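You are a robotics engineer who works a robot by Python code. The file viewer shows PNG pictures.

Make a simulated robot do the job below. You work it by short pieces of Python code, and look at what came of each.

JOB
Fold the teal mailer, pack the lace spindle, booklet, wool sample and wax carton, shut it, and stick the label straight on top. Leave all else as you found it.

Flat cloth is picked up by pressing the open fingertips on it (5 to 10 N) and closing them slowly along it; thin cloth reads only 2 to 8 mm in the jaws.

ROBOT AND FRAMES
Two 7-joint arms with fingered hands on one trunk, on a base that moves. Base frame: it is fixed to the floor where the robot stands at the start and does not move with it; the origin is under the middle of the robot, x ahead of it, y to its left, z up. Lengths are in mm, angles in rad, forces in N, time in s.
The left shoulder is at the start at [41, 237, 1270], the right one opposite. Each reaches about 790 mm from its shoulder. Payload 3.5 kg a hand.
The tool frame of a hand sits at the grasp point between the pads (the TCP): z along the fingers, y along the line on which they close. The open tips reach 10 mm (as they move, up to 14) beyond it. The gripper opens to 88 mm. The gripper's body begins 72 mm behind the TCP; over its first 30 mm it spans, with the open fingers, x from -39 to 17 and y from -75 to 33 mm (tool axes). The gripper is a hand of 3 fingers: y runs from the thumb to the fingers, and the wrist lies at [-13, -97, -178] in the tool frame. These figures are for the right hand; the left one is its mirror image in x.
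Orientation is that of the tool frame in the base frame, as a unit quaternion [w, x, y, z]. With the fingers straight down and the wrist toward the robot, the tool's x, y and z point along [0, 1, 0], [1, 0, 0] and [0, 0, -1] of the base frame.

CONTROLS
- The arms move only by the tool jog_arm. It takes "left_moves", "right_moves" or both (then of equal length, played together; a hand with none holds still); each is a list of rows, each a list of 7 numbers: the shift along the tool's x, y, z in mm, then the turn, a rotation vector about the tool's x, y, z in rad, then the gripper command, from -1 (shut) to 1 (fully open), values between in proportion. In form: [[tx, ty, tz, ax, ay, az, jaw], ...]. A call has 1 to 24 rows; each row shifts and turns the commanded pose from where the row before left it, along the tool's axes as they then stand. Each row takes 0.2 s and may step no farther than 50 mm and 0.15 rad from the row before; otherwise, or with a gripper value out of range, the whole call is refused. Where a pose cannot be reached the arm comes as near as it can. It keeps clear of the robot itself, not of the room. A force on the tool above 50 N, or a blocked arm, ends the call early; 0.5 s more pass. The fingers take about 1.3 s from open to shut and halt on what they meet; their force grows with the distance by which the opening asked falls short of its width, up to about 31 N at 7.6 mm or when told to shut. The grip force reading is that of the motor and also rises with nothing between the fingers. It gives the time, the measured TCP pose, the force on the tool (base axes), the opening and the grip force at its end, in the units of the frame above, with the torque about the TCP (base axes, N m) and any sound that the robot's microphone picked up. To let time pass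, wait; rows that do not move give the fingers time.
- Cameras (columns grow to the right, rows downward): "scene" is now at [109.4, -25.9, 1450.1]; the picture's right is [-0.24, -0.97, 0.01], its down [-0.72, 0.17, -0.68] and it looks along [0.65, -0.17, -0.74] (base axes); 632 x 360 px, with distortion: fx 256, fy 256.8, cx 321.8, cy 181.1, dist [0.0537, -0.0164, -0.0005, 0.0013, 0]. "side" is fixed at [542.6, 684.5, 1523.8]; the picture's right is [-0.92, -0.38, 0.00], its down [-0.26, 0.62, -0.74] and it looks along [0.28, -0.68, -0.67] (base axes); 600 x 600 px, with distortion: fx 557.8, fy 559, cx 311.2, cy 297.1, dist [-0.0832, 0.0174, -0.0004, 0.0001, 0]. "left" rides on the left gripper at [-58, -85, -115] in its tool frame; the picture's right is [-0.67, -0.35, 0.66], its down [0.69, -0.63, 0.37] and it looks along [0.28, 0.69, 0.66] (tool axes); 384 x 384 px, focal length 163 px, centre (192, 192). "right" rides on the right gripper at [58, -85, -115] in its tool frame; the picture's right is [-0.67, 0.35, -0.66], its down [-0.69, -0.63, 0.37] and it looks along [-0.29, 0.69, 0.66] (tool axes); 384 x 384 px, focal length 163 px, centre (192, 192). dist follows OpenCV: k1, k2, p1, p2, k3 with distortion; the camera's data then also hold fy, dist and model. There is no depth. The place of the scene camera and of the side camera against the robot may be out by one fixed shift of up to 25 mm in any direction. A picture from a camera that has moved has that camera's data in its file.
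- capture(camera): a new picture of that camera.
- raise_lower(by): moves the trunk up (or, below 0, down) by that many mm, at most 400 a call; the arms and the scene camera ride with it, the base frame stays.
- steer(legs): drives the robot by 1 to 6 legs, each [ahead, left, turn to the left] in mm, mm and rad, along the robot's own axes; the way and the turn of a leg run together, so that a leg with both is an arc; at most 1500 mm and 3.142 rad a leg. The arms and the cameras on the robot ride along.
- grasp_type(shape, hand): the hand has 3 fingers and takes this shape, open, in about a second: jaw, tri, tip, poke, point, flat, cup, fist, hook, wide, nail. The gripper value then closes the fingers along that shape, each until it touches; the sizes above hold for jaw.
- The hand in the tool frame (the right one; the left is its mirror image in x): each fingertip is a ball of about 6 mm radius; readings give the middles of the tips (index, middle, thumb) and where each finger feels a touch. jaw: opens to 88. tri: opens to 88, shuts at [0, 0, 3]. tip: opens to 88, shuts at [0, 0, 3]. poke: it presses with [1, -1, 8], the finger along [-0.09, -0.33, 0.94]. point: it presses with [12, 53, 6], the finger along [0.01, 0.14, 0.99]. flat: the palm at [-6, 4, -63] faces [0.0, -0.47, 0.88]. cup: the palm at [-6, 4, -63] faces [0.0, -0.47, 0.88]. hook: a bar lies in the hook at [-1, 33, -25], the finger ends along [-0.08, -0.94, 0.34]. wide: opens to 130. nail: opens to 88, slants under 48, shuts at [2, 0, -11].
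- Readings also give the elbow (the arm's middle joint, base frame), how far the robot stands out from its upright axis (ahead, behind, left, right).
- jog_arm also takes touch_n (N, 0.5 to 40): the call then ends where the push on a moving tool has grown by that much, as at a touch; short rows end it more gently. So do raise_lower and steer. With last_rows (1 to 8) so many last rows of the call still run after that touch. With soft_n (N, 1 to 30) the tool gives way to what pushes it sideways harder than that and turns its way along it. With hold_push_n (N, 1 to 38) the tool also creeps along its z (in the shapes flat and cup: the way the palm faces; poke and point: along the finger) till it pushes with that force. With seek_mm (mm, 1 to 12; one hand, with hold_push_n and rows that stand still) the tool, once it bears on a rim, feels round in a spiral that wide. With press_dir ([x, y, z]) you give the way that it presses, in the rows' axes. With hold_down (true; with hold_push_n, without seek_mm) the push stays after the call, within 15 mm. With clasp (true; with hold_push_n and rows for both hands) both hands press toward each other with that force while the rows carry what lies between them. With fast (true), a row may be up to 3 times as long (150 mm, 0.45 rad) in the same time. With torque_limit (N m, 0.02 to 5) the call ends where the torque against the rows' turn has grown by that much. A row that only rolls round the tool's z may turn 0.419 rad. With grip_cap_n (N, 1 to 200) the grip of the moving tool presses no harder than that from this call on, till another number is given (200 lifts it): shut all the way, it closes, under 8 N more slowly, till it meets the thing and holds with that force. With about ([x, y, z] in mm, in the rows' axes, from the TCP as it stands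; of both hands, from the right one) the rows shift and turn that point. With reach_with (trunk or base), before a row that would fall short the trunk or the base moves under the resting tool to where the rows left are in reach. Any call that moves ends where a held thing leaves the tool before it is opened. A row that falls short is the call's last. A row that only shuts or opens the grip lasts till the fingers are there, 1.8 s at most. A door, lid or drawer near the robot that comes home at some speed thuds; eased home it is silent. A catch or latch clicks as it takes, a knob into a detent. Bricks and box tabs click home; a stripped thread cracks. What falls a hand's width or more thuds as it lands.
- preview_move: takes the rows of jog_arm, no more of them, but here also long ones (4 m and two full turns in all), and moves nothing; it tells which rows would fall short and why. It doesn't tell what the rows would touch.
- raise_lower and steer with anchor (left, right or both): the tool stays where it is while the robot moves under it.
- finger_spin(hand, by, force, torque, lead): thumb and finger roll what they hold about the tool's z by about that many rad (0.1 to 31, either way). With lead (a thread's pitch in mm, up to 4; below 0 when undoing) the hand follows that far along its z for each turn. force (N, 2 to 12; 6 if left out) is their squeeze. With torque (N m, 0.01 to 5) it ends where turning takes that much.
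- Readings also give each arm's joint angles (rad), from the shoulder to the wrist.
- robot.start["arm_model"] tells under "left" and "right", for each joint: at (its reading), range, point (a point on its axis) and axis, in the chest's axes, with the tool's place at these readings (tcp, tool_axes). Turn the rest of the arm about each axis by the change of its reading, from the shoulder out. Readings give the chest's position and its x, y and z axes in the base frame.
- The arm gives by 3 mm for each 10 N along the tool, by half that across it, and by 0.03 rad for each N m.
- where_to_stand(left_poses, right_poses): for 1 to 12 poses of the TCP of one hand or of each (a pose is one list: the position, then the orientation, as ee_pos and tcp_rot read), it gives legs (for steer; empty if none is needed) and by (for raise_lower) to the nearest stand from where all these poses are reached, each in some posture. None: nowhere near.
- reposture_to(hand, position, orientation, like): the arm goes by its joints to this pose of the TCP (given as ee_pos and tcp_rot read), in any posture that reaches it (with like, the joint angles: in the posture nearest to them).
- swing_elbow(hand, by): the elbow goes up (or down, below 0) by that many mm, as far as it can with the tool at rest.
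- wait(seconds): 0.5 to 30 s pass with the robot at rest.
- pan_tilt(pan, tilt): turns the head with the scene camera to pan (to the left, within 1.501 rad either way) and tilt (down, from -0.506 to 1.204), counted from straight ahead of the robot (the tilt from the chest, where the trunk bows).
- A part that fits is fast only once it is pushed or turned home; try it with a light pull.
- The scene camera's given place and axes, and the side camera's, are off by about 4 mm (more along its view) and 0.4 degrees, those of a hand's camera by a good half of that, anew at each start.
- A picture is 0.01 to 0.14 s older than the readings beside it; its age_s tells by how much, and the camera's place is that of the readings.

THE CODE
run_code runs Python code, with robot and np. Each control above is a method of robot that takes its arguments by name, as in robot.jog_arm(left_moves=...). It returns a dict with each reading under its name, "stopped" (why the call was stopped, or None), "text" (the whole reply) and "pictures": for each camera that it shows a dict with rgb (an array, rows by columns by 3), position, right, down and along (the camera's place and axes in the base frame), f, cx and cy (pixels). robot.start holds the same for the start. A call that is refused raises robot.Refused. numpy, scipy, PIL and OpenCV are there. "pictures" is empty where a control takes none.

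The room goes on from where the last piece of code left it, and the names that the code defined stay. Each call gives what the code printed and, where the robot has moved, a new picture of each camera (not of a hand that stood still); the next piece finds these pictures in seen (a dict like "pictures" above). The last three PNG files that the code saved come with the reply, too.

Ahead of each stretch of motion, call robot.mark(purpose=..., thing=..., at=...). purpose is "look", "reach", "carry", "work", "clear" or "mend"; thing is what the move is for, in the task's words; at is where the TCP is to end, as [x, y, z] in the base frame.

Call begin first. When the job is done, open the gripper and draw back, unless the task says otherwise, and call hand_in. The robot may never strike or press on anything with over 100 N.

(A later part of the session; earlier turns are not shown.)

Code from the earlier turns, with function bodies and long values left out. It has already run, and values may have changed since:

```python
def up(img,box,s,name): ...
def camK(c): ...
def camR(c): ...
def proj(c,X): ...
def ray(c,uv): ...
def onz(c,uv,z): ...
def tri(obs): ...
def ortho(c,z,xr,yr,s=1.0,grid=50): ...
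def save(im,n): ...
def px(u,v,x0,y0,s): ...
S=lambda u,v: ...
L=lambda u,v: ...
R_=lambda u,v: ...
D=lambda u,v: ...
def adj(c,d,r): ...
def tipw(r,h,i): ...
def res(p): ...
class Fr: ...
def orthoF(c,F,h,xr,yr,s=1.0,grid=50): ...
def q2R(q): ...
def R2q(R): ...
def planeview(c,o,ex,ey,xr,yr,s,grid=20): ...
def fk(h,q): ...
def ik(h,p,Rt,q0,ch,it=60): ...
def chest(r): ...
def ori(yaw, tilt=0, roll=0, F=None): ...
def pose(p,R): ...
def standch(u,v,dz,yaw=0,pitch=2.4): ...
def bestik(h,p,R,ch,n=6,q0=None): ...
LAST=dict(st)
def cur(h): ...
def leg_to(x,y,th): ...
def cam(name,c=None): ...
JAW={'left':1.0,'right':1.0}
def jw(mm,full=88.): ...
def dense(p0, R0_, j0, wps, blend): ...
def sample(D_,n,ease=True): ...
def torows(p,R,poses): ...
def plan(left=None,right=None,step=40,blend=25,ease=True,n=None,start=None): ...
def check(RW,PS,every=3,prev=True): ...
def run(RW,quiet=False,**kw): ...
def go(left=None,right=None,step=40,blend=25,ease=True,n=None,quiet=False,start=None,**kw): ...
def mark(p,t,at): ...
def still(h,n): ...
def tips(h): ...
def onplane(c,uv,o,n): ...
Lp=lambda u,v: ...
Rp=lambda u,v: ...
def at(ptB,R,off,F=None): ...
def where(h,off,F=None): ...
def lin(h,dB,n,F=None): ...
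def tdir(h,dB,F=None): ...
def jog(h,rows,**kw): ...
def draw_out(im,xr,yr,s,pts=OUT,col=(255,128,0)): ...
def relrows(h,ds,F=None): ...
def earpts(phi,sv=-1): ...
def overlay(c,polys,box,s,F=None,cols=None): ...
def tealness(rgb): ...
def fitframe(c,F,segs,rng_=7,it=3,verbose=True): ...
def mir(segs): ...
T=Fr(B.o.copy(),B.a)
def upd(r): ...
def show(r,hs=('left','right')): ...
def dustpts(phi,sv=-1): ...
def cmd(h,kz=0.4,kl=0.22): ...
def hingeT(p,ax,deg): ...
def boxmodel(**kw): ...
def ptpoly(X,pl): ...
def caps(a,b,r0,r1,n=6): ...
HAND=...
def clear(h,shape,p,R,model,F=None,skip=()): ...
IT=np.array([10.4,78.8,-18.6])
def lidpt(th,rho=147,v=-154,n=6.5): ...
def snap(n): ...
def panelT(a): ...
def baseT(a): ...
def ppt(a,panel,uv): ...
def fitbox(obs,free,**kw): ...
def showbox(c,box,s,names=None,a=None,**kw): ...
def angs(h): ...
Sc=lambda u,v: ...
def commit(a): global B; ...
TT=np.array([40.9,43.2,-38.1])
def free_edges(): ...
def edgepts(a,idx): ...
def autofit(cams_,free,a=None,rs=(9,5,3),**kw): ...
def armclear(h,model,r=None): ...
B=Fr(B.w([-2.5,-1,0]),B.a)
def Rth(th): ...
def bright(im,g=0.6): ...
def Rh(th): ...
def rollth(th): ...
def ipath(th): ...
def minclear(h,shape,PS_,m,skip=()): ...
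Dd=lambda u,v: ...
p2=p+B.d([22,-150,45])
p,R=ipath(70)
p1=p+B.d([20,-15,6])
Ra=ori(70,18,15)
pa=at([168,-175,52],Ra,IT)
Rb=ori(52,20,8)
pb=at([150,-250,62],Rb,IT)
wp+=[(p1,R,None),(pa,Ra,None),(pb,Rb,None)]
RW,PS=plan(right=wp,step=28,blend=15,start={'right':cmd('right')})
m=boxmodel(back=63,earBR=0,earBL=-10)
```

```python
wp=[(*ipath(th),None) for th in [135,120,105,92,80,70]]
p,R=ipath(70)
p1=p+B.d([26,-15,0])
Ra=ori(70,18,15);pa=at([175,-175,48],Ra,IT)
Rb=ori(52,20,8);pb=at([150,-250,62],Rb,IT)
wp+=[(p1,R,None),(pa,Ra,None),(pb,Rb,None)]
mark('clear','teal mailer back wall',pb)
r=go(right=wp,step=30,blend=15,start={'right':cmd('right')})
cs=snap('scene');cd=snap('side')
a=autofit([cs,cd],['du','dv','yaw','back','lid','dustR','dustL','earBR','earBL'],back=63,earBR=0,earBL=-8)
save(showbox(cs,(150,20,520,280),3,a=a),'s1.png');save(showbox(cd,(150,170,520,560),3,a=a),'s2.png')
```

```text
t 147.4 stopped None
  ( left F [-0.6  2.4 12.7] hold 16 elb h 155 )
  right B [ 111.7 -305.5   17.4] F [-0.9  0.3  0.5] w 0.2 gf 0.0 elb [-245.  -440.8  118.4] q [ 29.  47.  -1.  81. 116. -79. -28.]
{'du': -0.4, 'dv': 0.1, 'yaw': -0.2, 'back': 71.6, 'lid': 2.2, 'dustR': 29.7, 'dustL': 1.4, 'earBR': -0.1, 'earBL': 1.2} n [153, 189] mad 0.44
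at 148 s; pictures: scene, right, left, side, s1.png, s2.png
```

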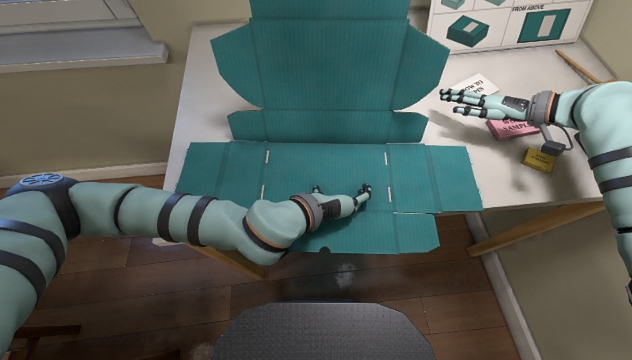

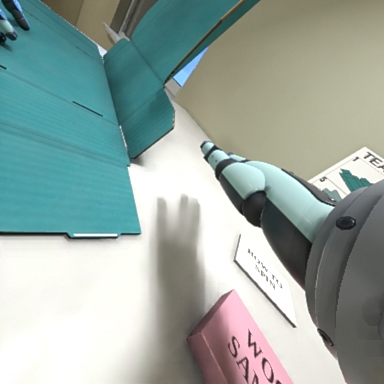

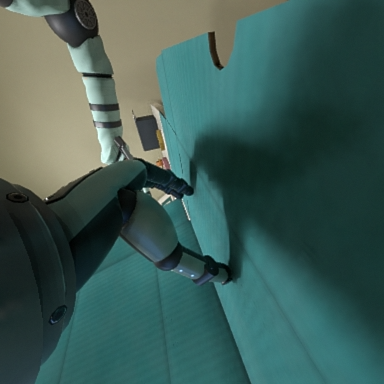

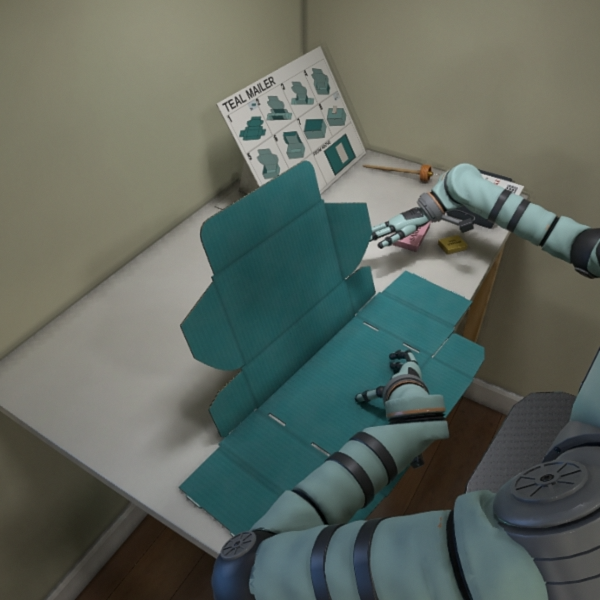

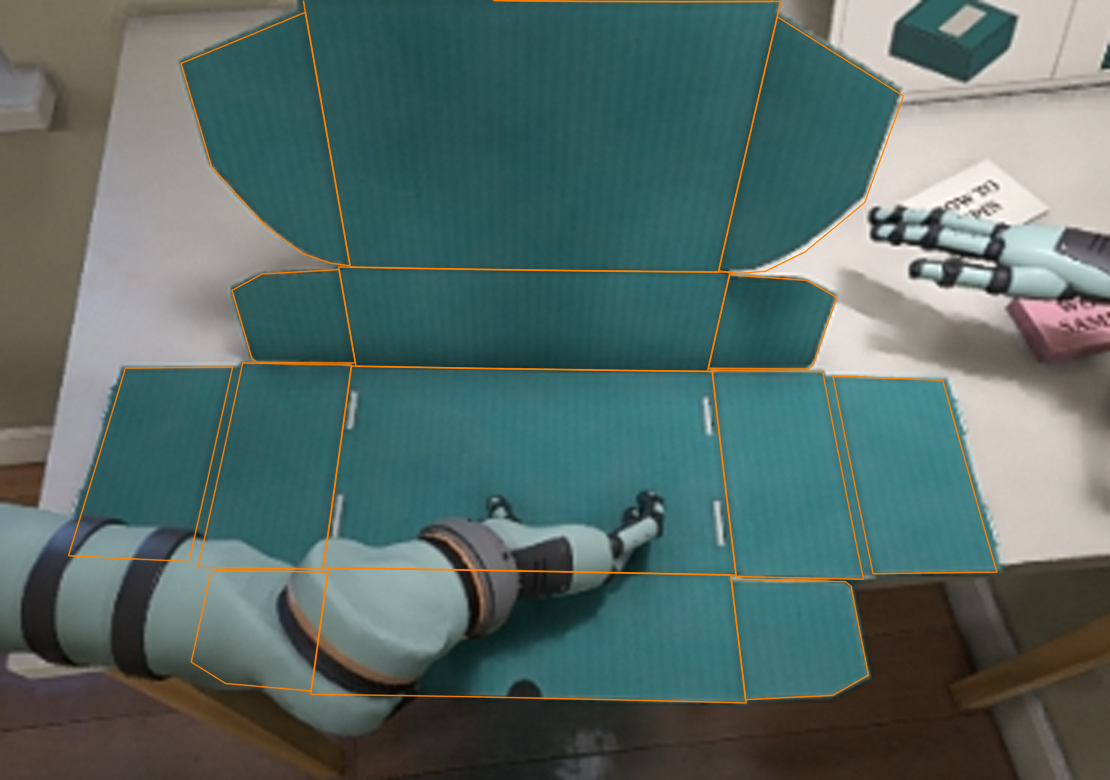

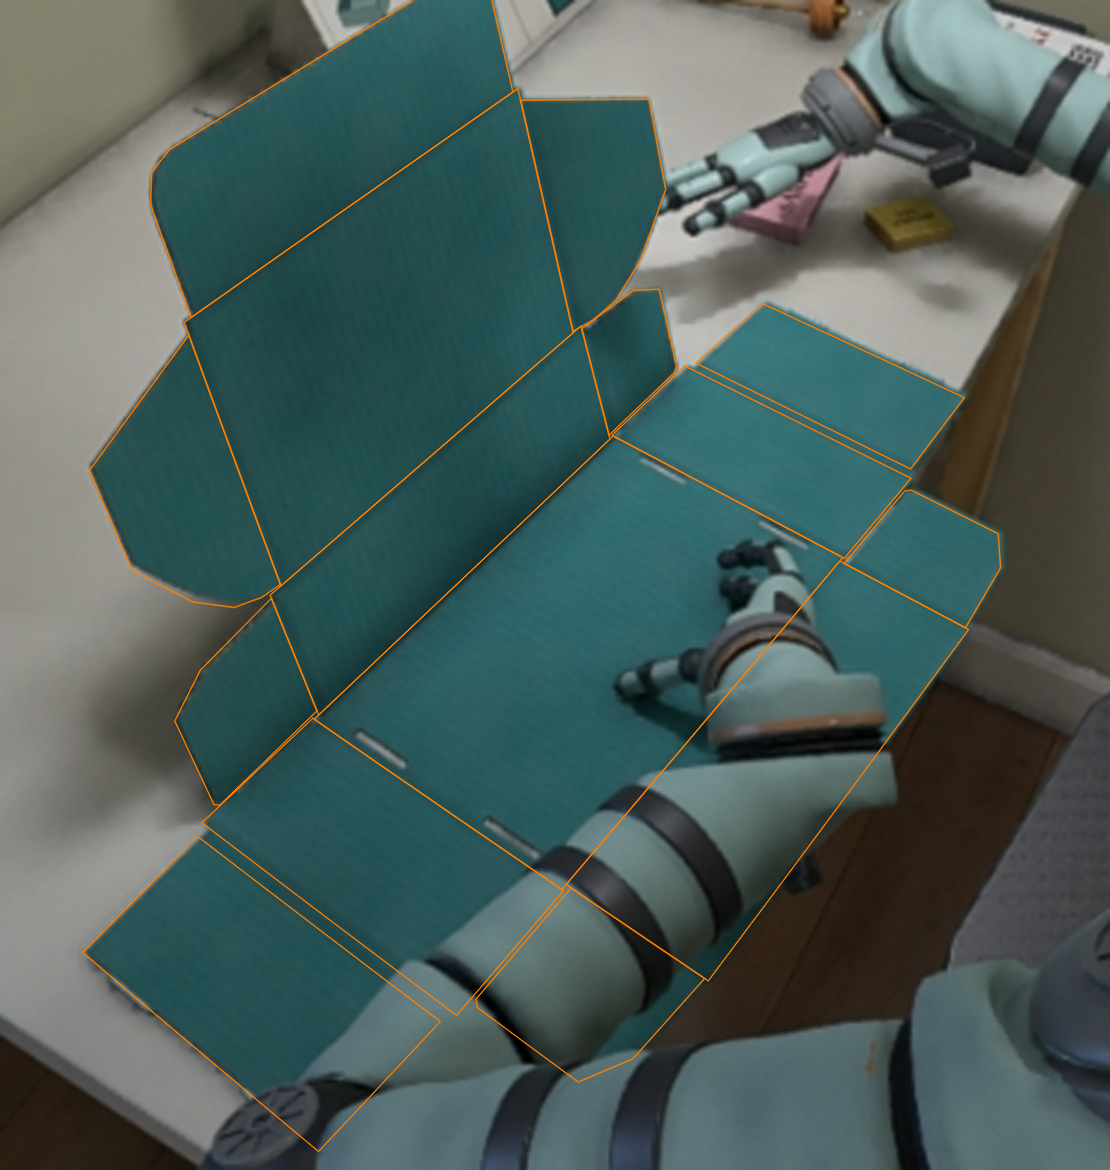

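```python
commit(a)
MT=np.array([-8.9,85.6,-13.8])
def fpt(th,rho,v,n=8.5):
    a_=np.radians(th);return np.array([-82-rho*np.cos(a_)-n*np.sin(a_),v,-0.7+rho*np.sin(a_)-n*np.cos(a_)])
def Rf(th): return ori(np.interp(th,[0,90,150],[52,55,58]),np.interp(th,[0,30,90,150],[40,34,15,-12]),0)
def fpath(th,v=-35,rho=67):
    R=Rf(th);return at(fpt(th,rho,v),R,MT),R
Rl=ori(-90,2,-8);pl=B.w([16,8,24])
p0,R0l=cur('left')
wl=[(p0+B.d([5,0,20]),R0l,None),(pl+B.d([0,0,10]),Rl,None),(pl,Rl,None)]
Rp=Rf(0)
wr=[(at([-60,-200,70],ori(48,30,0),MT),ori(48,30,0),None),(at([-185,-95,45],Rp,MT),Rp,None),(at([-192,-85,-14],Rp,MT),Rp,None)]
RW,PS=plan(left=wl,right=wr,step=45,blend=30,start={'left':cmd('left')})
print(len(RW['right']));check(RW,PS,3)
m=boxmodel()
print(minclear('right','flat',PS['right'],m));print(minclear('left','jaw',PS['left'][3:],m))
q=np.array(LAST['right_joint angles']);ch=chest(LAST)
for P_ in PS['right']: q=ik('right',P_[0],P_[1],q,ch)[0]
for th in [0,15,30,60,90,120,135,148]:
    p,R=fpath(th);q,ep,er,pts=ik('right',p,R,q,ch);m=boxmodel(front=th)
    print(th,'err %.0f'%ep,np.round(q*57.3),'elb',B.l(pts[3]),'wr',B.l(pts[5]),clear('right','flat',p,R,m))
    print('     left',clear('left','jaw',B.w([16,8,10]),Rl,m))
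print([np.round(np.array(j['range'])*57.3) for j in robot.start['arm_model']['right']['joints']] if 'joints' in robot.start['arm_model']['right'] else robot.start['arm_model']['right'])
```

```text
frame in table [-67.5  16.5   0. ] -7.4
12
left 2 tcp [-28.1 -23.1  30.2] err 0 q [ 67.  43. -79. 126.  32. -58.  25.] elb [-120.1  373.5  201. ] wr [-125.6   88.   169.4]
left 5 tcp [-11.2 -11.2  31.7] err 0 q [ 80.  47. -84. 117.  61. -43.  15.] elb [-98.3 373.  266. ] wr [-60.6  96.8 196.3]
left 8 tcp [ 5.8  0.8 33.1] err 0 q [ 90.  46. -91. 103. 107. -36. -16.] elb [-85.5 357.  308.3] wr [  9.9 105.6 206.9]
left 11 tcp [16.  8. 24.] err 0 q [ 87.  43. -87.  91. 129. -49. -27.] elb [-83.1 346.8 287. ] wr [ 52.9 111.1 194.9]
right 2 tcp [   9.1 -276.8   16.4] err 0 q [  5.  45.   7. 109. 108. -67. -27.] elb [-359.2 -451.8   93.6] wr [ -77.6 -415.   137.1]
right 5 tcp [-112.9 -239.    13.2] err 0 q [-21.  33.  12. 132. 102. -60. -37.] elb [-502.8 -405.3   87.4] wr [-218.5 -377.3  117.7]
right 8 tcp [-205.6 -154.5  -14. ] err 0 q [-39.  16.   1. 137. 105. -59. -65.] elb [-596.7 -308.4  105.6] wr [-312.1 -307.6   66. ]
right 11 tcp [-233.9 -124.2  -79.6] err 0 q [-41.   8.  -5. 124. 111. -61. -85.] elb [-605.1 -265.9  104.1] wr [-340.  -280.6   -5.7]
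every row is in reach
left fingertips at the last pose, as now bent (base frame): [[724.0, 74.0, 822.0], [734.0, 61.0, 821.0], [754.0, 157.0, 822.0]]
right fingertips at the last pose, as now bent (base frame): [[495.0, 88.0, 791.0], [514.0, 78.0, 793.0], [451.0, 85.0, 785.0]]
{'palm': '-51 table', 'wrist': '-63 table', 'cam': '-67 table', 'index': '-23 table', 'middle': '-23 table', 'thumb': '-52 table'}
{'palm': '52 lid', 'wrist': '34 lid', 'cam': '71 table', 'index': '20 table', 'middle': '17 table', 'thumb': '17 table'}
0 err 0 [-34.   4. -11. 124.  95. -56. -76.] elb [-573.9 -245.8   74.4] wr [-297.  -230.7   -0.8] {'palm': '-47 table', 'wrist': '-58 table', 'cam': '-62 table', 'index': '-18 table', 'middle': '-18 table', 'thumb': '-47 table'}
     left {'palm': '48 lid', 'wrist': '30 lid', 'cam': '100 lid', 'index': '6 table', 'middle': '3 table', 'thumb': '3 table'}
15 err 0 [-35.   6. -12. 130.  87. -57. -66.] elb [-577.2 -253.6   77.3] wr [-294.7 -231.3   29.6] {'palm': '-21 table', 'wrist': '-31 table', 'cam': '-34 table', 'index': '4 table', 'middle': '1 front', 'thumb': '-22 table'}
     left {'palm': '48 lid', 'wrist': '30 lid', 'cam': '100 lid', 'index': '6 table', 'middle': '3 table', 'thumb': '3 table'}
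30 err 0 [-34.   7. -12. 136.  80. -60. -54.] elb [-573.1 -259.4   74.5] wr [-287.5 -231.4   59.4] {'palm': '3 table', 'wrist': '-5 table', 'cam': '-6 table', 'index': '11 front', 'middle': '1 front', 'thumb': '2 table'}
     left {'palm': '48 lid', 'wrist': '30 lid', 'cam': '100 lid', 'index': '6 table', 'middle': '3 table', 'thumb': '3 table'}
60 err 16 [ -26.  -21.   -0.  142.   78. -104.  -37.] elb [-512.4 -127.8   59.6] wr [-248.1 -228.9  109.4] {'palm': '36 front', 'wrist': '51 table', 'cam': '56 table', 'index': '18 front', 'middle': '1 front', 'thumb': '51 table'}
     left {'palm': '48 lid', 'wrist': '30 lid', 'cam': '90 front', 'index': '6 table', 'middle': '3 table', 'thumb': '3 table'}
90 err 26 [  -7.  -16.   -0.  142.   75. -122.   -9.] elb [-433.3 -159.2   21.5] wr [-187.7 -218.3  158.4] {'palm': '45 front', 'wrist': '71 earFR', 'cam': '103 table', 'index': '21 front', 'middle': '1 front', 'thumb': '69 front'}
     left {'palm': '48 lid', 'wrist': '30 lid', 'cam': '51 front', 'index': '6 table', 'middle': '3 table', 'thumb': '3 table'}
120 err 4 [  11.  -14.   -2.  142.   90. -162.   31.] elb [-351.7 -159.4   16.5] wr [-150.7 -192.1  219.2] {'palm': '56 front', 'wrist': '89 earFR', 'cam': '143 table', 'index': '20 front', 'middle': '1 front', 'thumb': '69 front'}
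     left {'palm': '48 lid', 'wrist': '30 lid', 'cam': '41 front', 'index': '6 table', 'middle': '3 table', 'thumb': '3 table'}
135 err 0 [  19.    2.   -9.  139.  100. -162.   50.] elb [-302.5 -238.7   13.2] wr [-127.7 -177.2  232.8] {'palm': '62 front', 'wrist': '99 earFR', 'cam': '155 table', 'index': '18 front', 'middle': '1 front', 'thumb': '65 front'}
     left {'palm': '40 front', 'wrist': '30 lid', 'cam': '53 front', 'index': '6 table', 'middle': '3 table', 'thumb': '3 table'}
148 err 0 [  25.   11.  -14.  134.  106. -162.   60.] elb [-263.6 -275.    27.1] wr [-104.9 -161.9  238.2] {'palm': '67 front', 'wrist': '108 earFR', 'cam': '160 table', 'index': '16 front', 'middle': '1 front', 'thumb': '60 front'}
     left {'palm': '37 front', 'wrist': '30 lid', 'cam': '69 front', 'index': '6 table', 'middle': '3 table', 'thumb': '3 table'}
{'at': [-0.00663, 0.72745, 0.12968, 2.50263, 1.34966, -2.09108, 1.21091], 'range': [[-1.15192, 2.96706], [-0.40143, 2.56563], [-2.56563, 2.56563], [0.03491, 2.51327], [-2.86234, 2.86234], [-2.86234, 2.86234], [-3.00197, 3.00197]], 'point': [[37.4, -171.5, 1.3], [37.3, -238.9, 1.4], [36.9, -299.1, -66.0], [64.6, -442.3, -220.9], [141.9, -412.5, -172.6], [257.6, -320.0, -46.7], [292.5, -320.1, -89.2]], 'axis': [[-0.0006, -0.955, 0.2966], [-1.0, 0.002, 0.0044], [-0.0046, -0.6658, -0.7461], [-0.1279, -0.7396, 0.6608], [0.5951, 0.4757, 0.6477], [0.9436, -0.3048, 0.129], [0.6353, -0.001, -0.7723]], 'slides': [False, False, False, False, False, False, False], 'tcp': [362.0, -307.6, -220.3], 'tool_axes': [[0.0, 1.0, -0.0013], [0.9991, 0.0, 0.0426], [0.0426, -0.0013, -0.9991]]}
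at 150 s; pictures: scene, side
```

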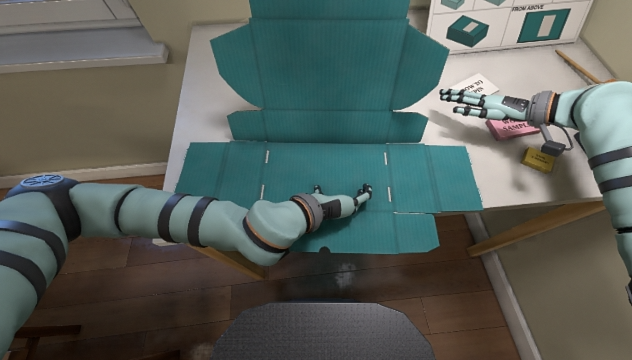

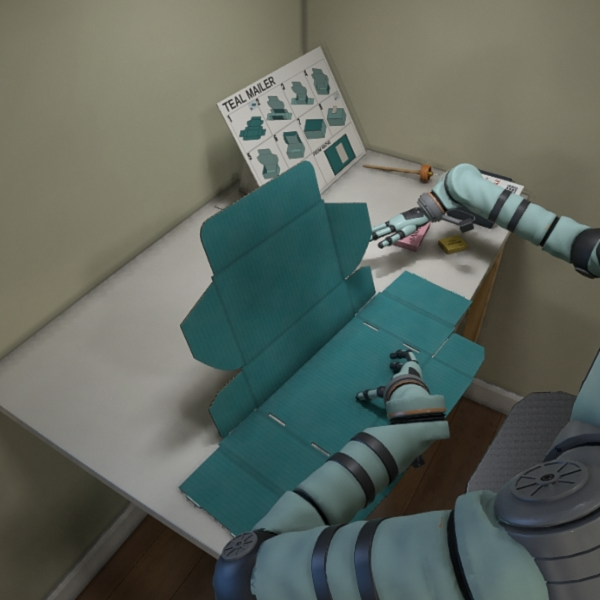

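```python
def clear(h,shape,p,R,model,F=None,skip=()):
    F=F or B;out={}
    for part,sp in (HAND[shape] if isinstance(shape,str) else shape).items():
        if part in skip: continue
        X=np.array([s_[0] for s_ in sp]);rad=np.array([s_[1] for s_ in sp])
        if h=='left': X=X*[-1,1,1]
        Wd=p+X@R.T;Xt=T.l(Wd);X=F.l(Wd)
        dx=np.maximum(np.maximum(-176-Xt[:,0],0),0);dy=np.maximum(Xt[:,1]-358,0);dz=Xt[:,2]+2
        dt=np.where((dx==0)&(dy==0),dz,np.sqrt(dx**2+dy**2+np.maximum(dz,0)**2))
        best=((dt-rad).min(),'table')
        for n,pl in model.items():
            d=(ptpoly(X,pl)-rad-1.3).min()
            if d<best[0]: best=(d,n)
        out[part]='%.0f %s'%best
    return out
def Rf(th): return ori(np.interp(th,[0,30,60,90,150],[55,63,70,72,68]),np.interp(th,[0,30,60,90,150],[40,38,32,22,0]),0)
Rp=Rf(0)
wr=[(at([-50,-200,70],ori(50,30,0),MT),ori(50,30,0),None),(at([-180,-90,55],Rp,MT),Rp,None),(at([-186,-88,-14],Rp,MT),Rp,None)]
RW,PS=plan(left=wl,right=wr,step=45,blend=25,start={'left':cmd('left')})
m=boxmodel()
print(minclear('right','flat',PS['right'],m))
q=np.array(LAST['right_joint angles']);ch=chest(LAST)
for P_ in PS['right']: q=ik('right',P_[0],P_[1],q,ch)[0]
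for th in [0,15,30,45,60,75,90,105,120,135,148]:
    p,R=fpath(th);q,ep,er,pts=ik('right',p,R,q,ch);m=boxmodel(front=th)
    print(th,'err %.0f'%ep,np.round(q*57.3),'elb',B.l(pts[3]),'wr',B.l(pts[5]),clear('right','flat',p,R,m))
print(B.l(pts[1]))
```

```text
{'palm': '56 earFR', 'wrist': '60 table', 'cam': '78 table', 'index': '19 earBR', 'middle': '12 front', 'thumb': '43 earBR'}
0 err 0 [-32.   6. -11. 123.  97. -58. -74.] elb [-564.8 -258.5   68.2] wr [-286.6 -238.1   -0.8] {'palm': '22 front', 'wrist': '49 earFR', 'cam': '118 earFR', 'index': '3 front', 'middle': '1 front', 'thumb': '47 front'}
15 err 0 [-29.  10. -11. 127.  96. -61. -66.] elb [-553.9 -281.8   63.5] wr [-271.9 -247.1   21.1] {'palm': '21 front', 'wrist': '42 earFR', 'cam': '111 earFR', 'index': '7 front', 'middle': '1 front', 'thumb': '50 front'}
30 err 0 [-25.  14. -10. 130.  95. -64. -58.] elb [-534.4 -305.8   56.4] wr [-252.  -254.9   42.4] {'palm': '20 front', 'wrist': '35 earFR', 'cam': '104 earFR', 'index': '12 front', 'middle': '1 front', 'thumb': '53 front'}
45 err 0 [-20.  19. -10. 133.  93. -67. -47.] elb [-506.4 -331.8   49.6] wr [-229.  -260.    70.4] {'palm': '18 front', 'wrist': '27 earFR', 'cam': '97 earFR', 'index': '16 front', 'middle': '1 front', 'thumb': '56 front'}
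60 err 0 [-13.  24.  -9. 134.  93. -71. -37.] elb [-468.9 -356.6   44.5] wr [-201.9 -263.5   95.5] {'palm': '17 front', 'wrist': '20 earFR', 'cam': '90 earFR', 'index': '19 front', 'middle': '1 front', 'thumb': '57 front'}
75 err 0 [ -7.  28. -10. 137.  90. -75. -25.] elb [-431.1 -376.6   44. ] wr [-181.1 -260.5  125.2] {'palm': '19 front', 'wrist': '22 earFR', 'cam': '91 earFR', 'index': '21 front', 'middle': '1 front', 'thumb': '57 earFR'}
90 err 0 [  1.  32. -11. 137.  90. -80. -14.] elb [-388.8 -393.1   47.9] wr [-158.2 -255.6  150.1] {'palm': '23 front', 'wrist': '27 earFR', 'cam': '94 earFR', 'index': '22 front', 'middle': '1 front', 'thumb': '58 earFR'}
105 err 0 [  8.  35. -13. 137.  88. -84.  -4.] elb [-351.5 -403.    54.7] wr [-141.4 -245.8  171.7] {'palm': '31 front', 'wrist': '39 earFR', 'cam': '105 earFR', 'index': '21 front', 'middle': '1 front', 'thumb': '64 front'}
120 err 0 [ 14.  37. -15. 136.  87. -89.   5.] elb [-316.  -408.7   64.1] wr [-124.3 -234.1  187.8] {'palm': '39 front', 'wrist': '53 earFR', 'cam': '117 earFR', 'index': '20 front', 'middle': '1 front', 'thumb': '63 front'}
135 err 0 [ 20.  39. -19. 133.  87. -94.  13.] elb [-284.5 -410.2   74.4] wr [-107.8 -220.6  198.5] {'palm': '48 front', 'wrist': '68 earFR', 'cam': '129 earFR', 'index': '18 front', 'middle': '1 front', 'thumb': '59 front'}
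148 err 0 [ 25.  40. -22. 131.  87. -98.  19.] elb [-261.  -408.7   83.1] wr [ -94.9 -207.7  203.8] {'palm': '54 front', 'wrist': '80 earFR', 'cam': '138 earFR', 'index': '15 front', 'middle': '1 front', 'thumb': '54 front'}
[-369.3 -238.1  308.2]
at 150 s; pictures: none, as the robot has not moved
```

```python
mark('reach','teal mailer front wall',wr[-1][0])
r=run(RW)
r=jog('left',lin('left',[0,0,-9],2)+still('left',5),hold_push_n=18,hold_down=True,press_dir=tdir('left',[0,0,-1]))
print(tips('left'),tips('right'))
cs=snap('scene');cd=snap('side')
a=autofit([cs,cd],['du','dv','yaw','back','front'])
```

```text
t 152.9 stopped None
  left B [17.1 10.3 23. ] F [ 0.2 -0.8  0.1] w 87.4 gf 0.1 elb [-86.7 351.2 278.1] q [ 84.  44. -84.  92. 127. -51. -24.]
  right B [-226.4 -129.7  -78.8] F [ 0.4  0.7 -0.1] w 0.2 gf 0.1 elb [-595.7 -290.3   99.3] q [-39.  12.  -5. 124. 112. -62. -83.]
t 154.7 stopped None
  left B [17.5  8.8  7. ] F [-0.9  4.3 20. ] w 82.3 gf 0.0 elb [-89.  348.  266.4] q [ 82.  42. -83.  90. 126. -50. -26.]
     left_mean force [0.05, 2.24, 19.38]
     left_touch [None, [12.1, 52.7, 9.6], [1.6, -53.9, 6.1]]
  ( right F [-0.6  0.3  0.6] hold None elb h 96 )
[[ 12.3 -40.9   7.7]
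 [ 25.7 -41.5   5.4]
 [ 16.8  60.6   3.6]] [[-207.5  -84.1  -10.7]
 [-185.7  -87.4   -9.2]
 [-248.8 -100.5  -17.4]]
{'du': 0.0, 'dv': 0.2, 'yaw': -0.0, 'back': 71.7, 'front': 8.1} n [154, 150] mad 0.41
at 155 s; pictures: scene, right, left, side
```

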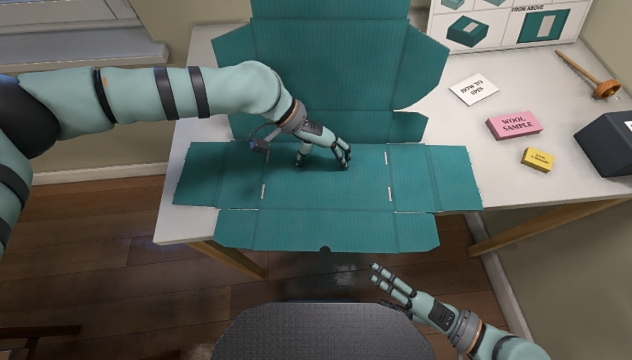

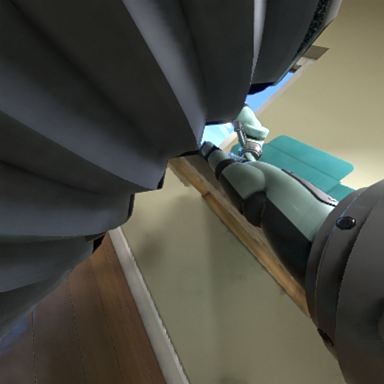

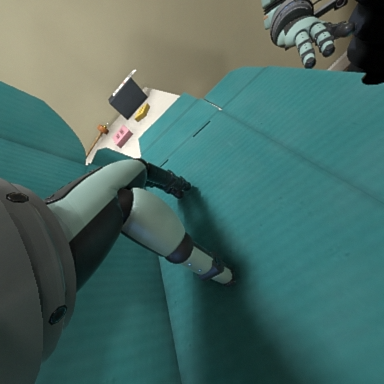

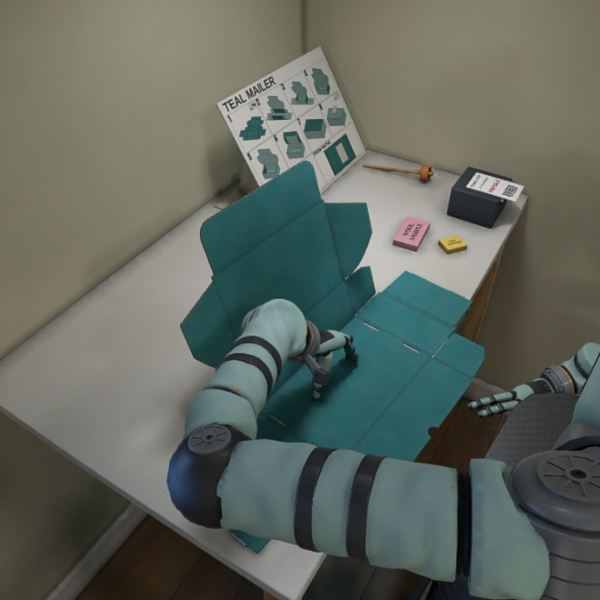

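```python
p,R=cur('right');print((B.w(tips('right'))-p)@R, angs('right'))
cr=snap('right');print('cam',B.l(cr['position']) if 'position' in cr else cr.keys())
for th in [0,15,30,45]:
    p_,R_=fpath(th);print(th,'cam',B.l(p_+R_@[58,-85,-115]),'thumb',B.l(p_+R_@TT),'wrist',B.l(p_+R_@[-13,-97,-178]))
print('platform corner',B.l(tri([cs,cd],[(386,305),(498,408)])[0]) if False else '')
up(cs['rgb'],(300,220,560,360),5,'s1.png');up(cd['rgb'],(440,320,600,480),6,'s2.png')
```

```text
[[  9.9  80.9 -21.1]
 [ -9.8  89.3 -15.9]
 [ 34.4  48.2 -39.8]] [55.1 -0.1 40. ]
cam [-353.5 -209.2  -45.9]
0 cam [-316.1 -157.   -41.3] thumb [-217.4  -45.8  -17.8] wrist [-286.4 -238.4   -0.8]
15 cam [-307.3 -168.8  -20.3] thumb [-216.5  -50.7    0.6] wrist [-271.7 -247.3   21.1]
30 cam [-293.2 -179.9    0.2] thumb [-210.6  -55.5   18.5] wrist [-251.8 -255.1   42.4]
45 cam [-275.6 -189.7   25.7] thumb [-200.5  -59.8   36.3] wrist [-228.8 -260.2   70.4]
platform corner
at 155 s; pictures: s1.png, s2.png
```

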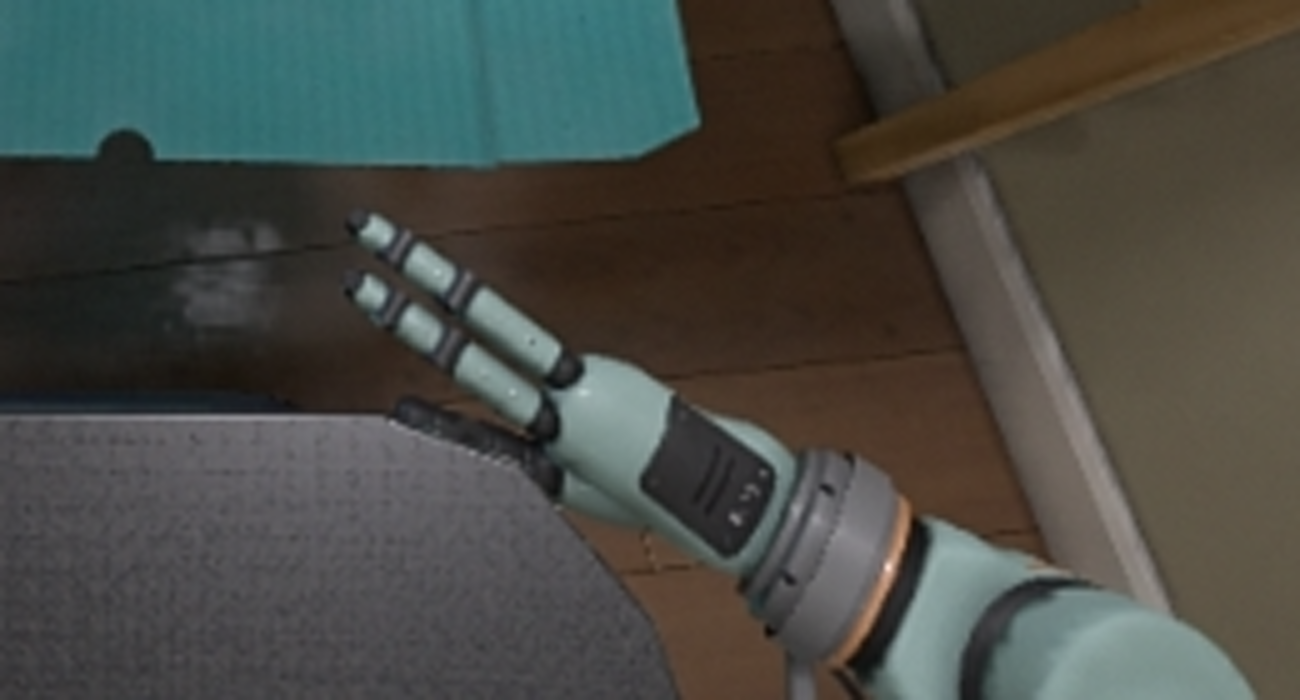

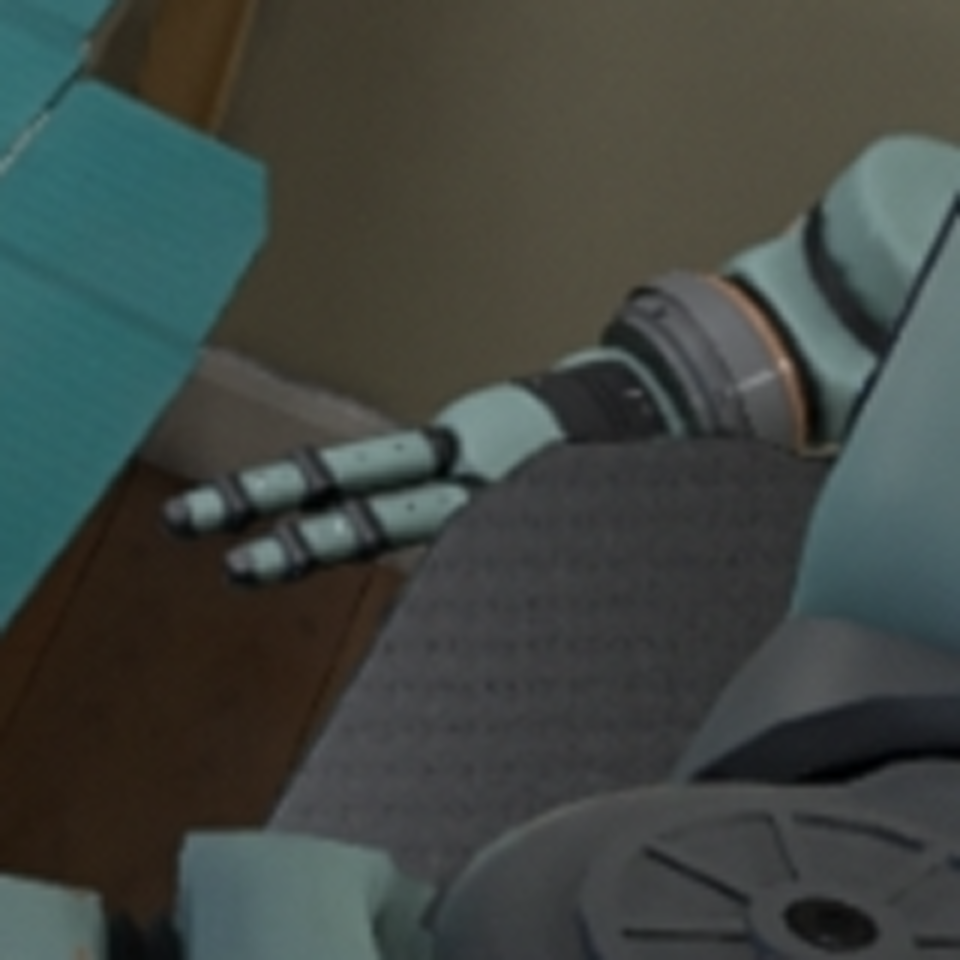

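```python
MT=np.array([-9.8,89.3,-15.9]);IT=np.array([9.9,80.9,-21.1]);TT=np.array([34.4,48.2,-39.8])
for s_,d_ in [((403,312),(534.5,393.5)),((378,302.5),(516,405)),((428,341),(562,392))]:
    X,e=tri([(cs,s_),(cd,d_)]);print(B.l(X),np.round(e,1))
X,e=tri([(cs,(403,312)),(cd,(534.5,393.5))])
print(B.l(onz(cs,np.array([(330,302),(378,302.5),(403,312),(428,341),(436,358)]),X[2])))
print(B.l(onz(cd,np.array([(486,456),(516,405),(534.5,393.5),(562,392),(575,395)]),X[2])))
```

```text
[-264.  -112.7   62.5] [2.5 2.5]
[-251.2  -78.1   59.2] [1.1 1.1]
[-297.5 -142.7   61.1] [1.8 1.8]
[[-251.3   -6.3   62.5]
 [-250.2  -77.3   62.5]
 [-261.5 -112.4   62.5]
 [-295.6 -141.8   62.5]
 [-314.4 -148.9   62.5]]
[[-255.    31.6   62.5]
 [-252.6  -75.3   62.5]
 [-266.4 -113.    62.5]
 [-299.3 -141.8   62.5]
 [-317.4 -148.5   62.5]]
at 155 s; pictures: none, as the robot has not moved
```

```python
def Rf(th): return ori(np.interp(th,[0,30,60,90,150],[61,65,70,72,68]),np.interp(th,[0,30,60,90,150],[41,38,32,22,0]),0)
def fpath(th,v=-55,rho=67):
    R=Rf(th);return at(fpt(th,rho,v),R,MT),R
R=Rf(0)
wr=[(at([-172,-74,-15],ori(58,41,0),MT),ori(58,41,0),None),(at([-149,-55,-14],R,MT),R,None)]+[(*fpath(th),None) for th in [8,20,35,50,65,80,95,110,122,134]]
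RW,PS=plan(right=wr,step=18,blend=6)
print(len(RW['right']));check(RW,PS,4)
for p,R,j in PS['right'][:12]:
    tp=B.l(p+R@MT);th=max(0,np.degrees(np.arctan2(tp[2]+0.7,-82-tp[0])+np.arcsin(8.5/np.hypot(tp[2]+.7,82+tp[0]))))
    print(tp,'th %.0f'%th,'cam',B.l(p+R@[58,-85,-115]),clear('right','flat',p,R,boxmodel(front=th)))
```

```text
18
right 3 tcp [-185.3 -101.   -75.2] err 0 q [-26.  15.  -9. 121. 107. -62. -73.] elb [-541.6 -309.1   61.4] wr [-263.9 -273.6   -2.9]
right 7 tcp [-160.8 -113.2  -13.7] err 0 q [-16.  28.  -8. 133.  98. -65. -44.] elb [-484.5 -375.8   60. ] wr [-213.2 -284.    82.7]
right 11 tcp [-122.  -125.4   19. ] err 0 q [ -0.  38.  -9. 136.  93. -74. -17.] elb [-392.6 -422.3   69. ] wr [-158.8 -276.2  149.8]
right 15 tcp [ -89.6 -131.8   28.9] err 0 q [ 14.  44. -15. 134.  89. -84.   3.] elb [-316.4 -437.6   89. ] wr [-120.8 -252.5  189.1]
right 17 tcp [ -81.9 -132.9   28.5] err 0 q [ 18.  45. -18. 133.  89. -87.   8.] elb [-298.  -438.1   95. ] wr [-111.  -244.5  195.6]
every row is in reach
right fingertips at the last pose, as now bent (base frame): [[646.0, 69.0, 859.0], [667.0, 65.0, 855.0], [606.0, 56.0, 875.0]]
[-180.1  -81.9  -11.6] th 0 cam [-345.8 -208.1  -49.2] {'palm': '56 front', 'wrist': '87 earFR', 'cam': '153 earFR', 'index': '33 front', 'middle': '15 front', 'thumb': '80 front'}
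[-168.4  -71.   -14.8] th 0 cam [-329.  -203.1  -54.4] {'palm': '42 front', 'wrist': '70 earFR', 'cam': '137 earFR', 'index': '24 front', 'middle': '11 front', 'thumb': '70 front'}
[-155.1  -60.1  -14.3] th 0 cam [-311.6 -196.9  -53.8] {'palm': '27 front', 'wrist': '51 earFR', 'cam': '119 earFR', 'index': '15 front', 'middle': '10 front', 'thumb': '57 front'}
[-149.3  -55.    -5.1] th 4 cam [-302.4 -196.1  -42.9] {'palm': '18 front', 'wrist': '40 earFR', 'cam': '108 earFR', 'index': '8 front', 'middle': '5 front', 'thumb': '49 front'}
[-148.2  -55.    11. ] th 17 cam [-297.6 -201.1  -22.6] {'palm': '19 front', 'wrist': '38 earFR', 'cam': '106 earFR', 'index': '12 front', 'middle': '5 front', 'thumb': '52 front'}
[-143.6  -55.    25.7] th 31 cam [-288.5 -206.7   -2.2] {'palm': '20 front', 'wrist': '36 earFR', 'cam': '104 earFR', 'index': '16 front', 'middle': '5 front', 'thumb': '55 front'}
[-136.5  -55.    38.1] th 43 cam [-276.6 -212.3   17.7] {'palm': '20 front', 'wrist': '32 earFR', 'cam': '101 earFR', 'index': '19 front', 'middle': '5 front', 'thumb': '58 front'}
[-127.8  -55.    48.3] th 54 cam [-263.2 -217.3   36.4] {'palm': '20 front', 'wrist': '29 earFR', 'cam': '98 earFR', 'index': '21 front', 'middle': '4 front', 'thumb': '60 front'}
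[-117.9  -55.    56.2] th 65 cam [-249.5 -220.8   53.8] {'palm': '20 front', 'wrist': '27 earFR', 'cam': '97 earFR', 'index': '22 front', 'middle': '4 front', 'thumb': '60 earFR'}
[-108.3  -54.9   60.9] th 74 cam [-237.8 -222.2   69. ] {'palm': '21 front', 'wrist': '27 earFR', 'cam': '96 earFR', 'index': '23 front', 'middle': '3 front', 'thumb': '59 earFR'}
[-98.5 -55.   64.4] th 83 cam [-226.4 -222.5   83.1] {'palm': '23 front', 'wrist': '29 earFR', 'cam': '98 earFR', 'index': '23 front', 'middle': '3 front', 'thumb': '59 earFR'}
[-88.2 -55.   66.2] th 92 cam [-215.2 -221.8   95.4] {'palm': '25 front', 'wrist': '33 earFR', 'cam': '100 earFR', 'index': '23 front', 'middle': '2 front', 'thumb': '61 earFR'}
at 155 s; pictures: scene, side
```

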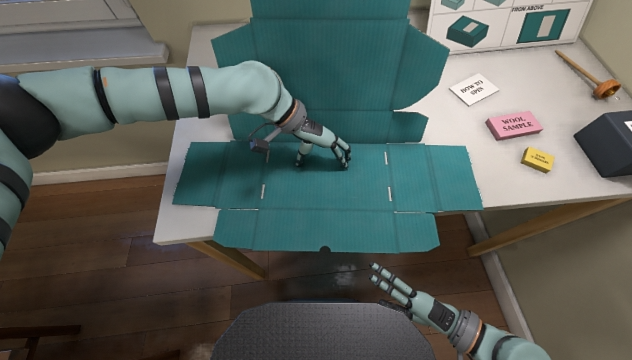

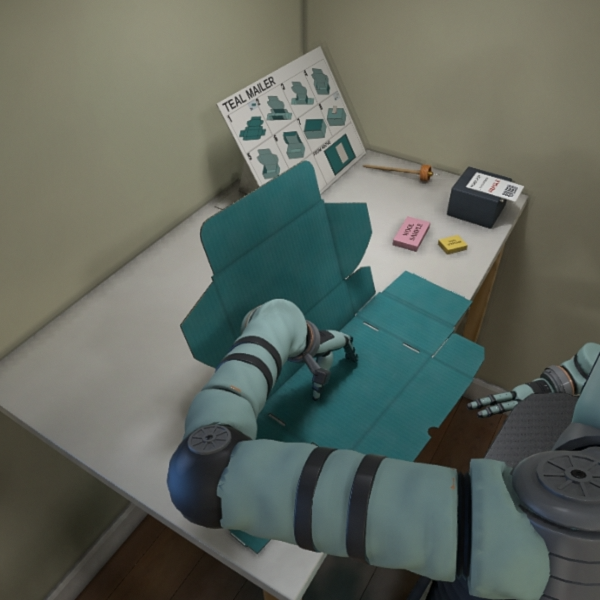

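```python
mark('work','teal mailer front wall',wr[-1][0])
r=run(RW)
print(tips('right'),tips('left'))
cs=snap('scene');cd=snap('side')
a=autofit([cs,cd],['du','dv','yaw','back','front','earFR','earFL'],front=128)
save(showbox(cs,(150,90,520,280),3,a=a),'s1.png');save(showbox(cd,(200,230,520,520),3,a=a),'s2.png')
```

```text
t 158.8 stopped None
  ( left F [ 5.3  0.6 17.3] hold 18 elb h 269 )
  right B [ -81.8 -133.5   29. ] F [-1.9  1.9  2.1] w 0.2 gf 0.0 elb [-297.6 -443.1   93.6] q [ 18.  46. -17. 134.  89. -87.   8.]
     right_touch [None, [-12.9, 93.7, -18.7], None]
[[-63.6 -57.   59. ]
 [-40.7 -52.5  59.7]
 [-98.8 -80.7  73.8]] [[ 14.6 -41.2   9.9]
 [ 29.3 -42.2   6.8]
 [ 18.   57.9   6.3]]
{'du': 2.8, 'dv': -3.7, 'yaw': 1.2, 'back': 69.1, 'front': 44.2, 'earFR': -0.6, 'earFL': 0.0} n [167, 140] mad 0.38
at 159 s; pictures: scene, right, side, s1.png, s2.png
```

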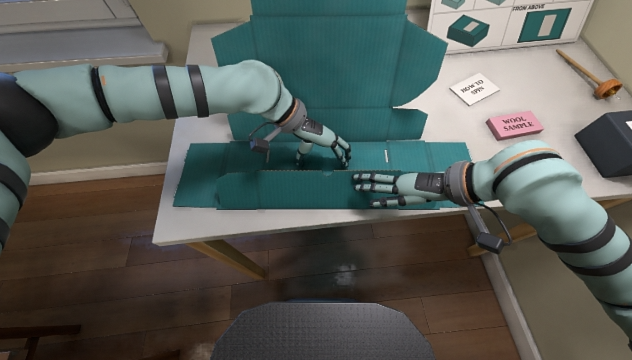

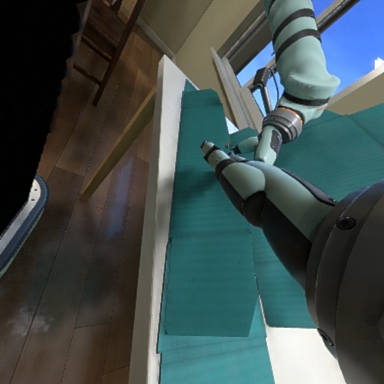

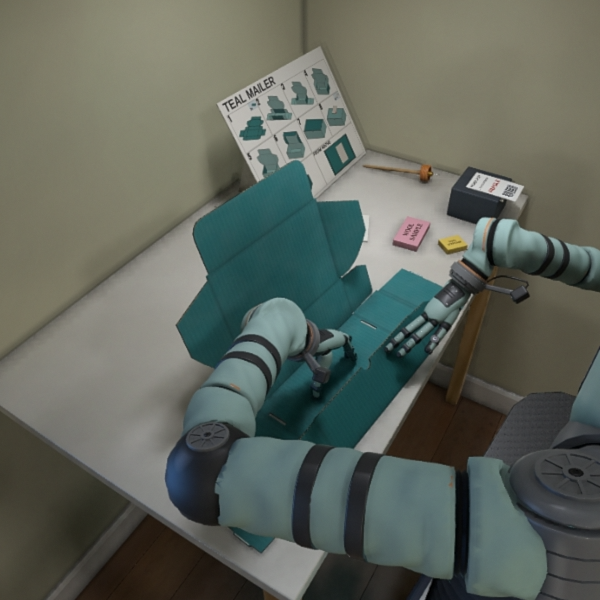

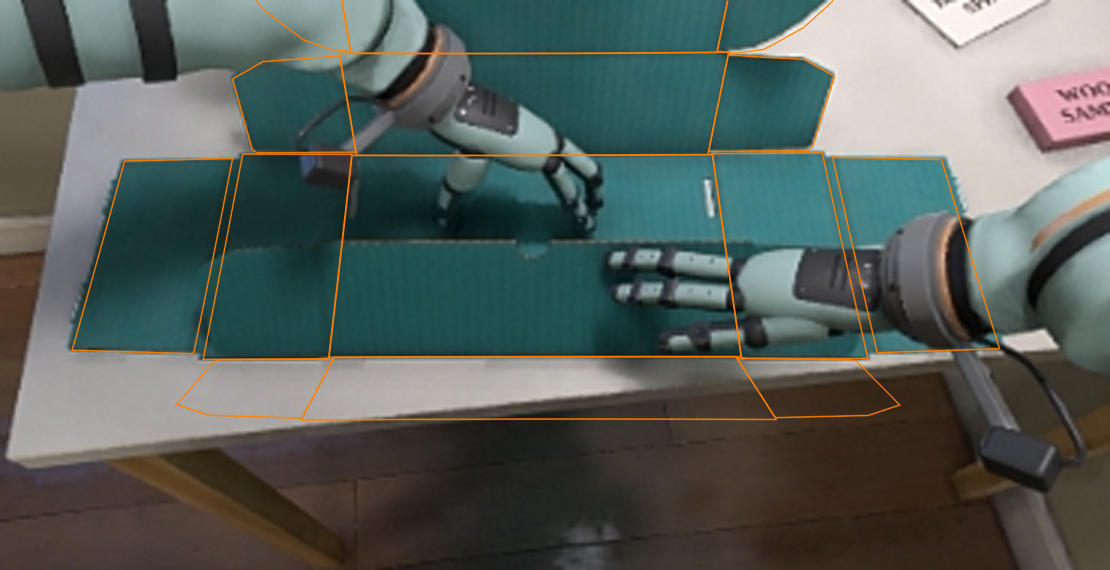

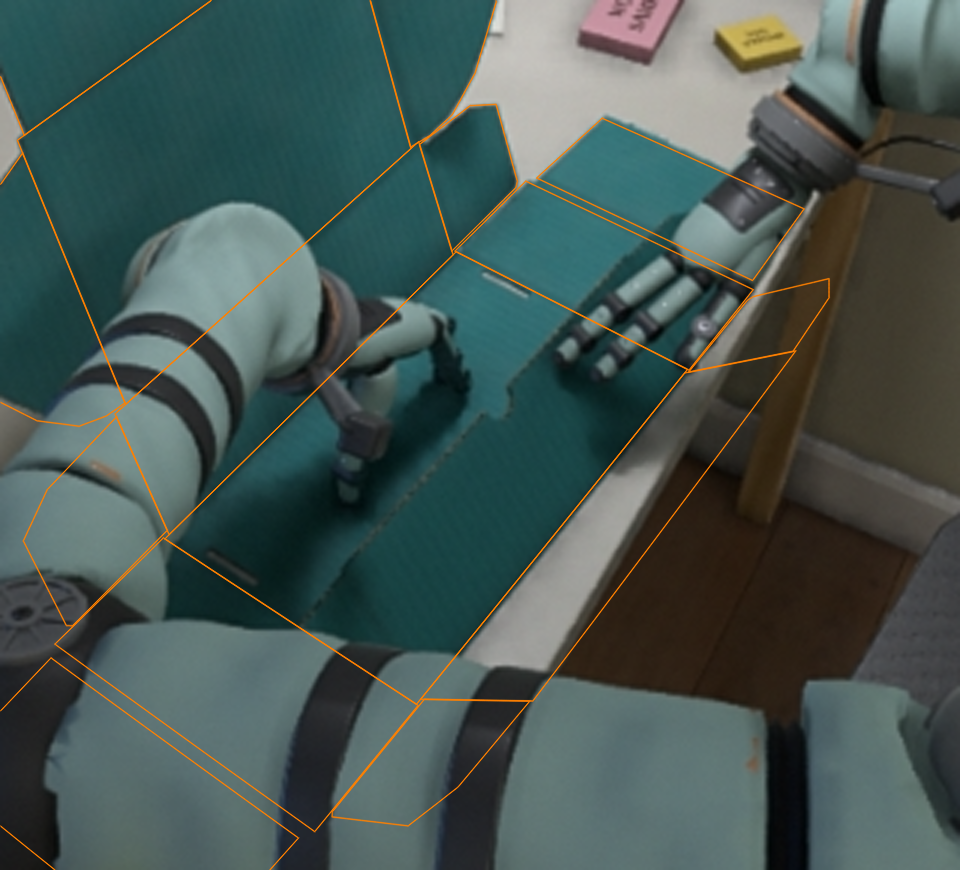

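```python
a=autofit([cs,cd],['du','dv','yaw','back'],front=129);a['front']=129;commit(a)
wr=[(*fpath(th,-52),None) for th in [140,148,156]]
RW,PS=plan(right=wr,step=5,blend=4,ease=False,start={'right':cmd('right')})
print(len(RW['right']),clear('right','flat',*fpath(156,-52),boxmodel(front=150)),clear('left','jaw',*cur('left'),boxmodel(front=150)))
mark('work','teal mailer front wall',wr[-1][0])
r=run(RW,touch_n=4)
def fang():
    tp=tips('right')[1];return np.degrees(np.arctan2(tp[2]+0.7,-82-tp[0])+np.arcsin(8.5/np.hypot(tp[2]+.7,82+tp[0])))
print(tips('right'),fang())
cs=snap('scene');cd=snap('side')
save(showbox(cs,(150,90,520,280),3,front=fang()),'s1.png');save(showbox(cd,(200,230,520,520),3,front=fang()),'s2.png')
```

```text
{'du': 2.7, 'dv': -3.8, 'yaw': 1.2, 'back': 69.0} n [163, 140] mad 0.42
frame in table [-65.1  14.    0. ] -6.2
9 {'palm': '47 front', 'wrist': '74 earFR', 'cam': '131 earFR', 'index': '7 front', 'middle': '-7 front', 'thumb': '45 front'} {'palm': '38 front', 'wrist': '37 lid', 'cam': '70 front', 'index': '3 base', 'middle': '-0 base', 'thumb': '-1 base'}
t 160.8 stopped stopped in row 5 (right hand): the force on the tool changed by as much as was asked; the commanded pose now lies on the row's line, as far along as the tool got
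  ( left F [ 5.1  0.2 17.4] hold 18 elb h 266 )
  right B [ -78.1 -131.7   29.9] F [-3.6 -0.9  2.6] w 0.2 gf 0.0 elb [-290.3 -434.4  101.1] q [ 22.  47. -20. 133.  91. -89.  10.]
     right_touch [None, [-11.5, 88.6, -12.1], None]
[[-59.1 -54.   56. ]
 [-38.6 -52.9  48.8]
 [-94.  -76.8  72.6]] 138.61194264803535
at 161 s; pictures: scene, right, side, s1.png, s2.png
```

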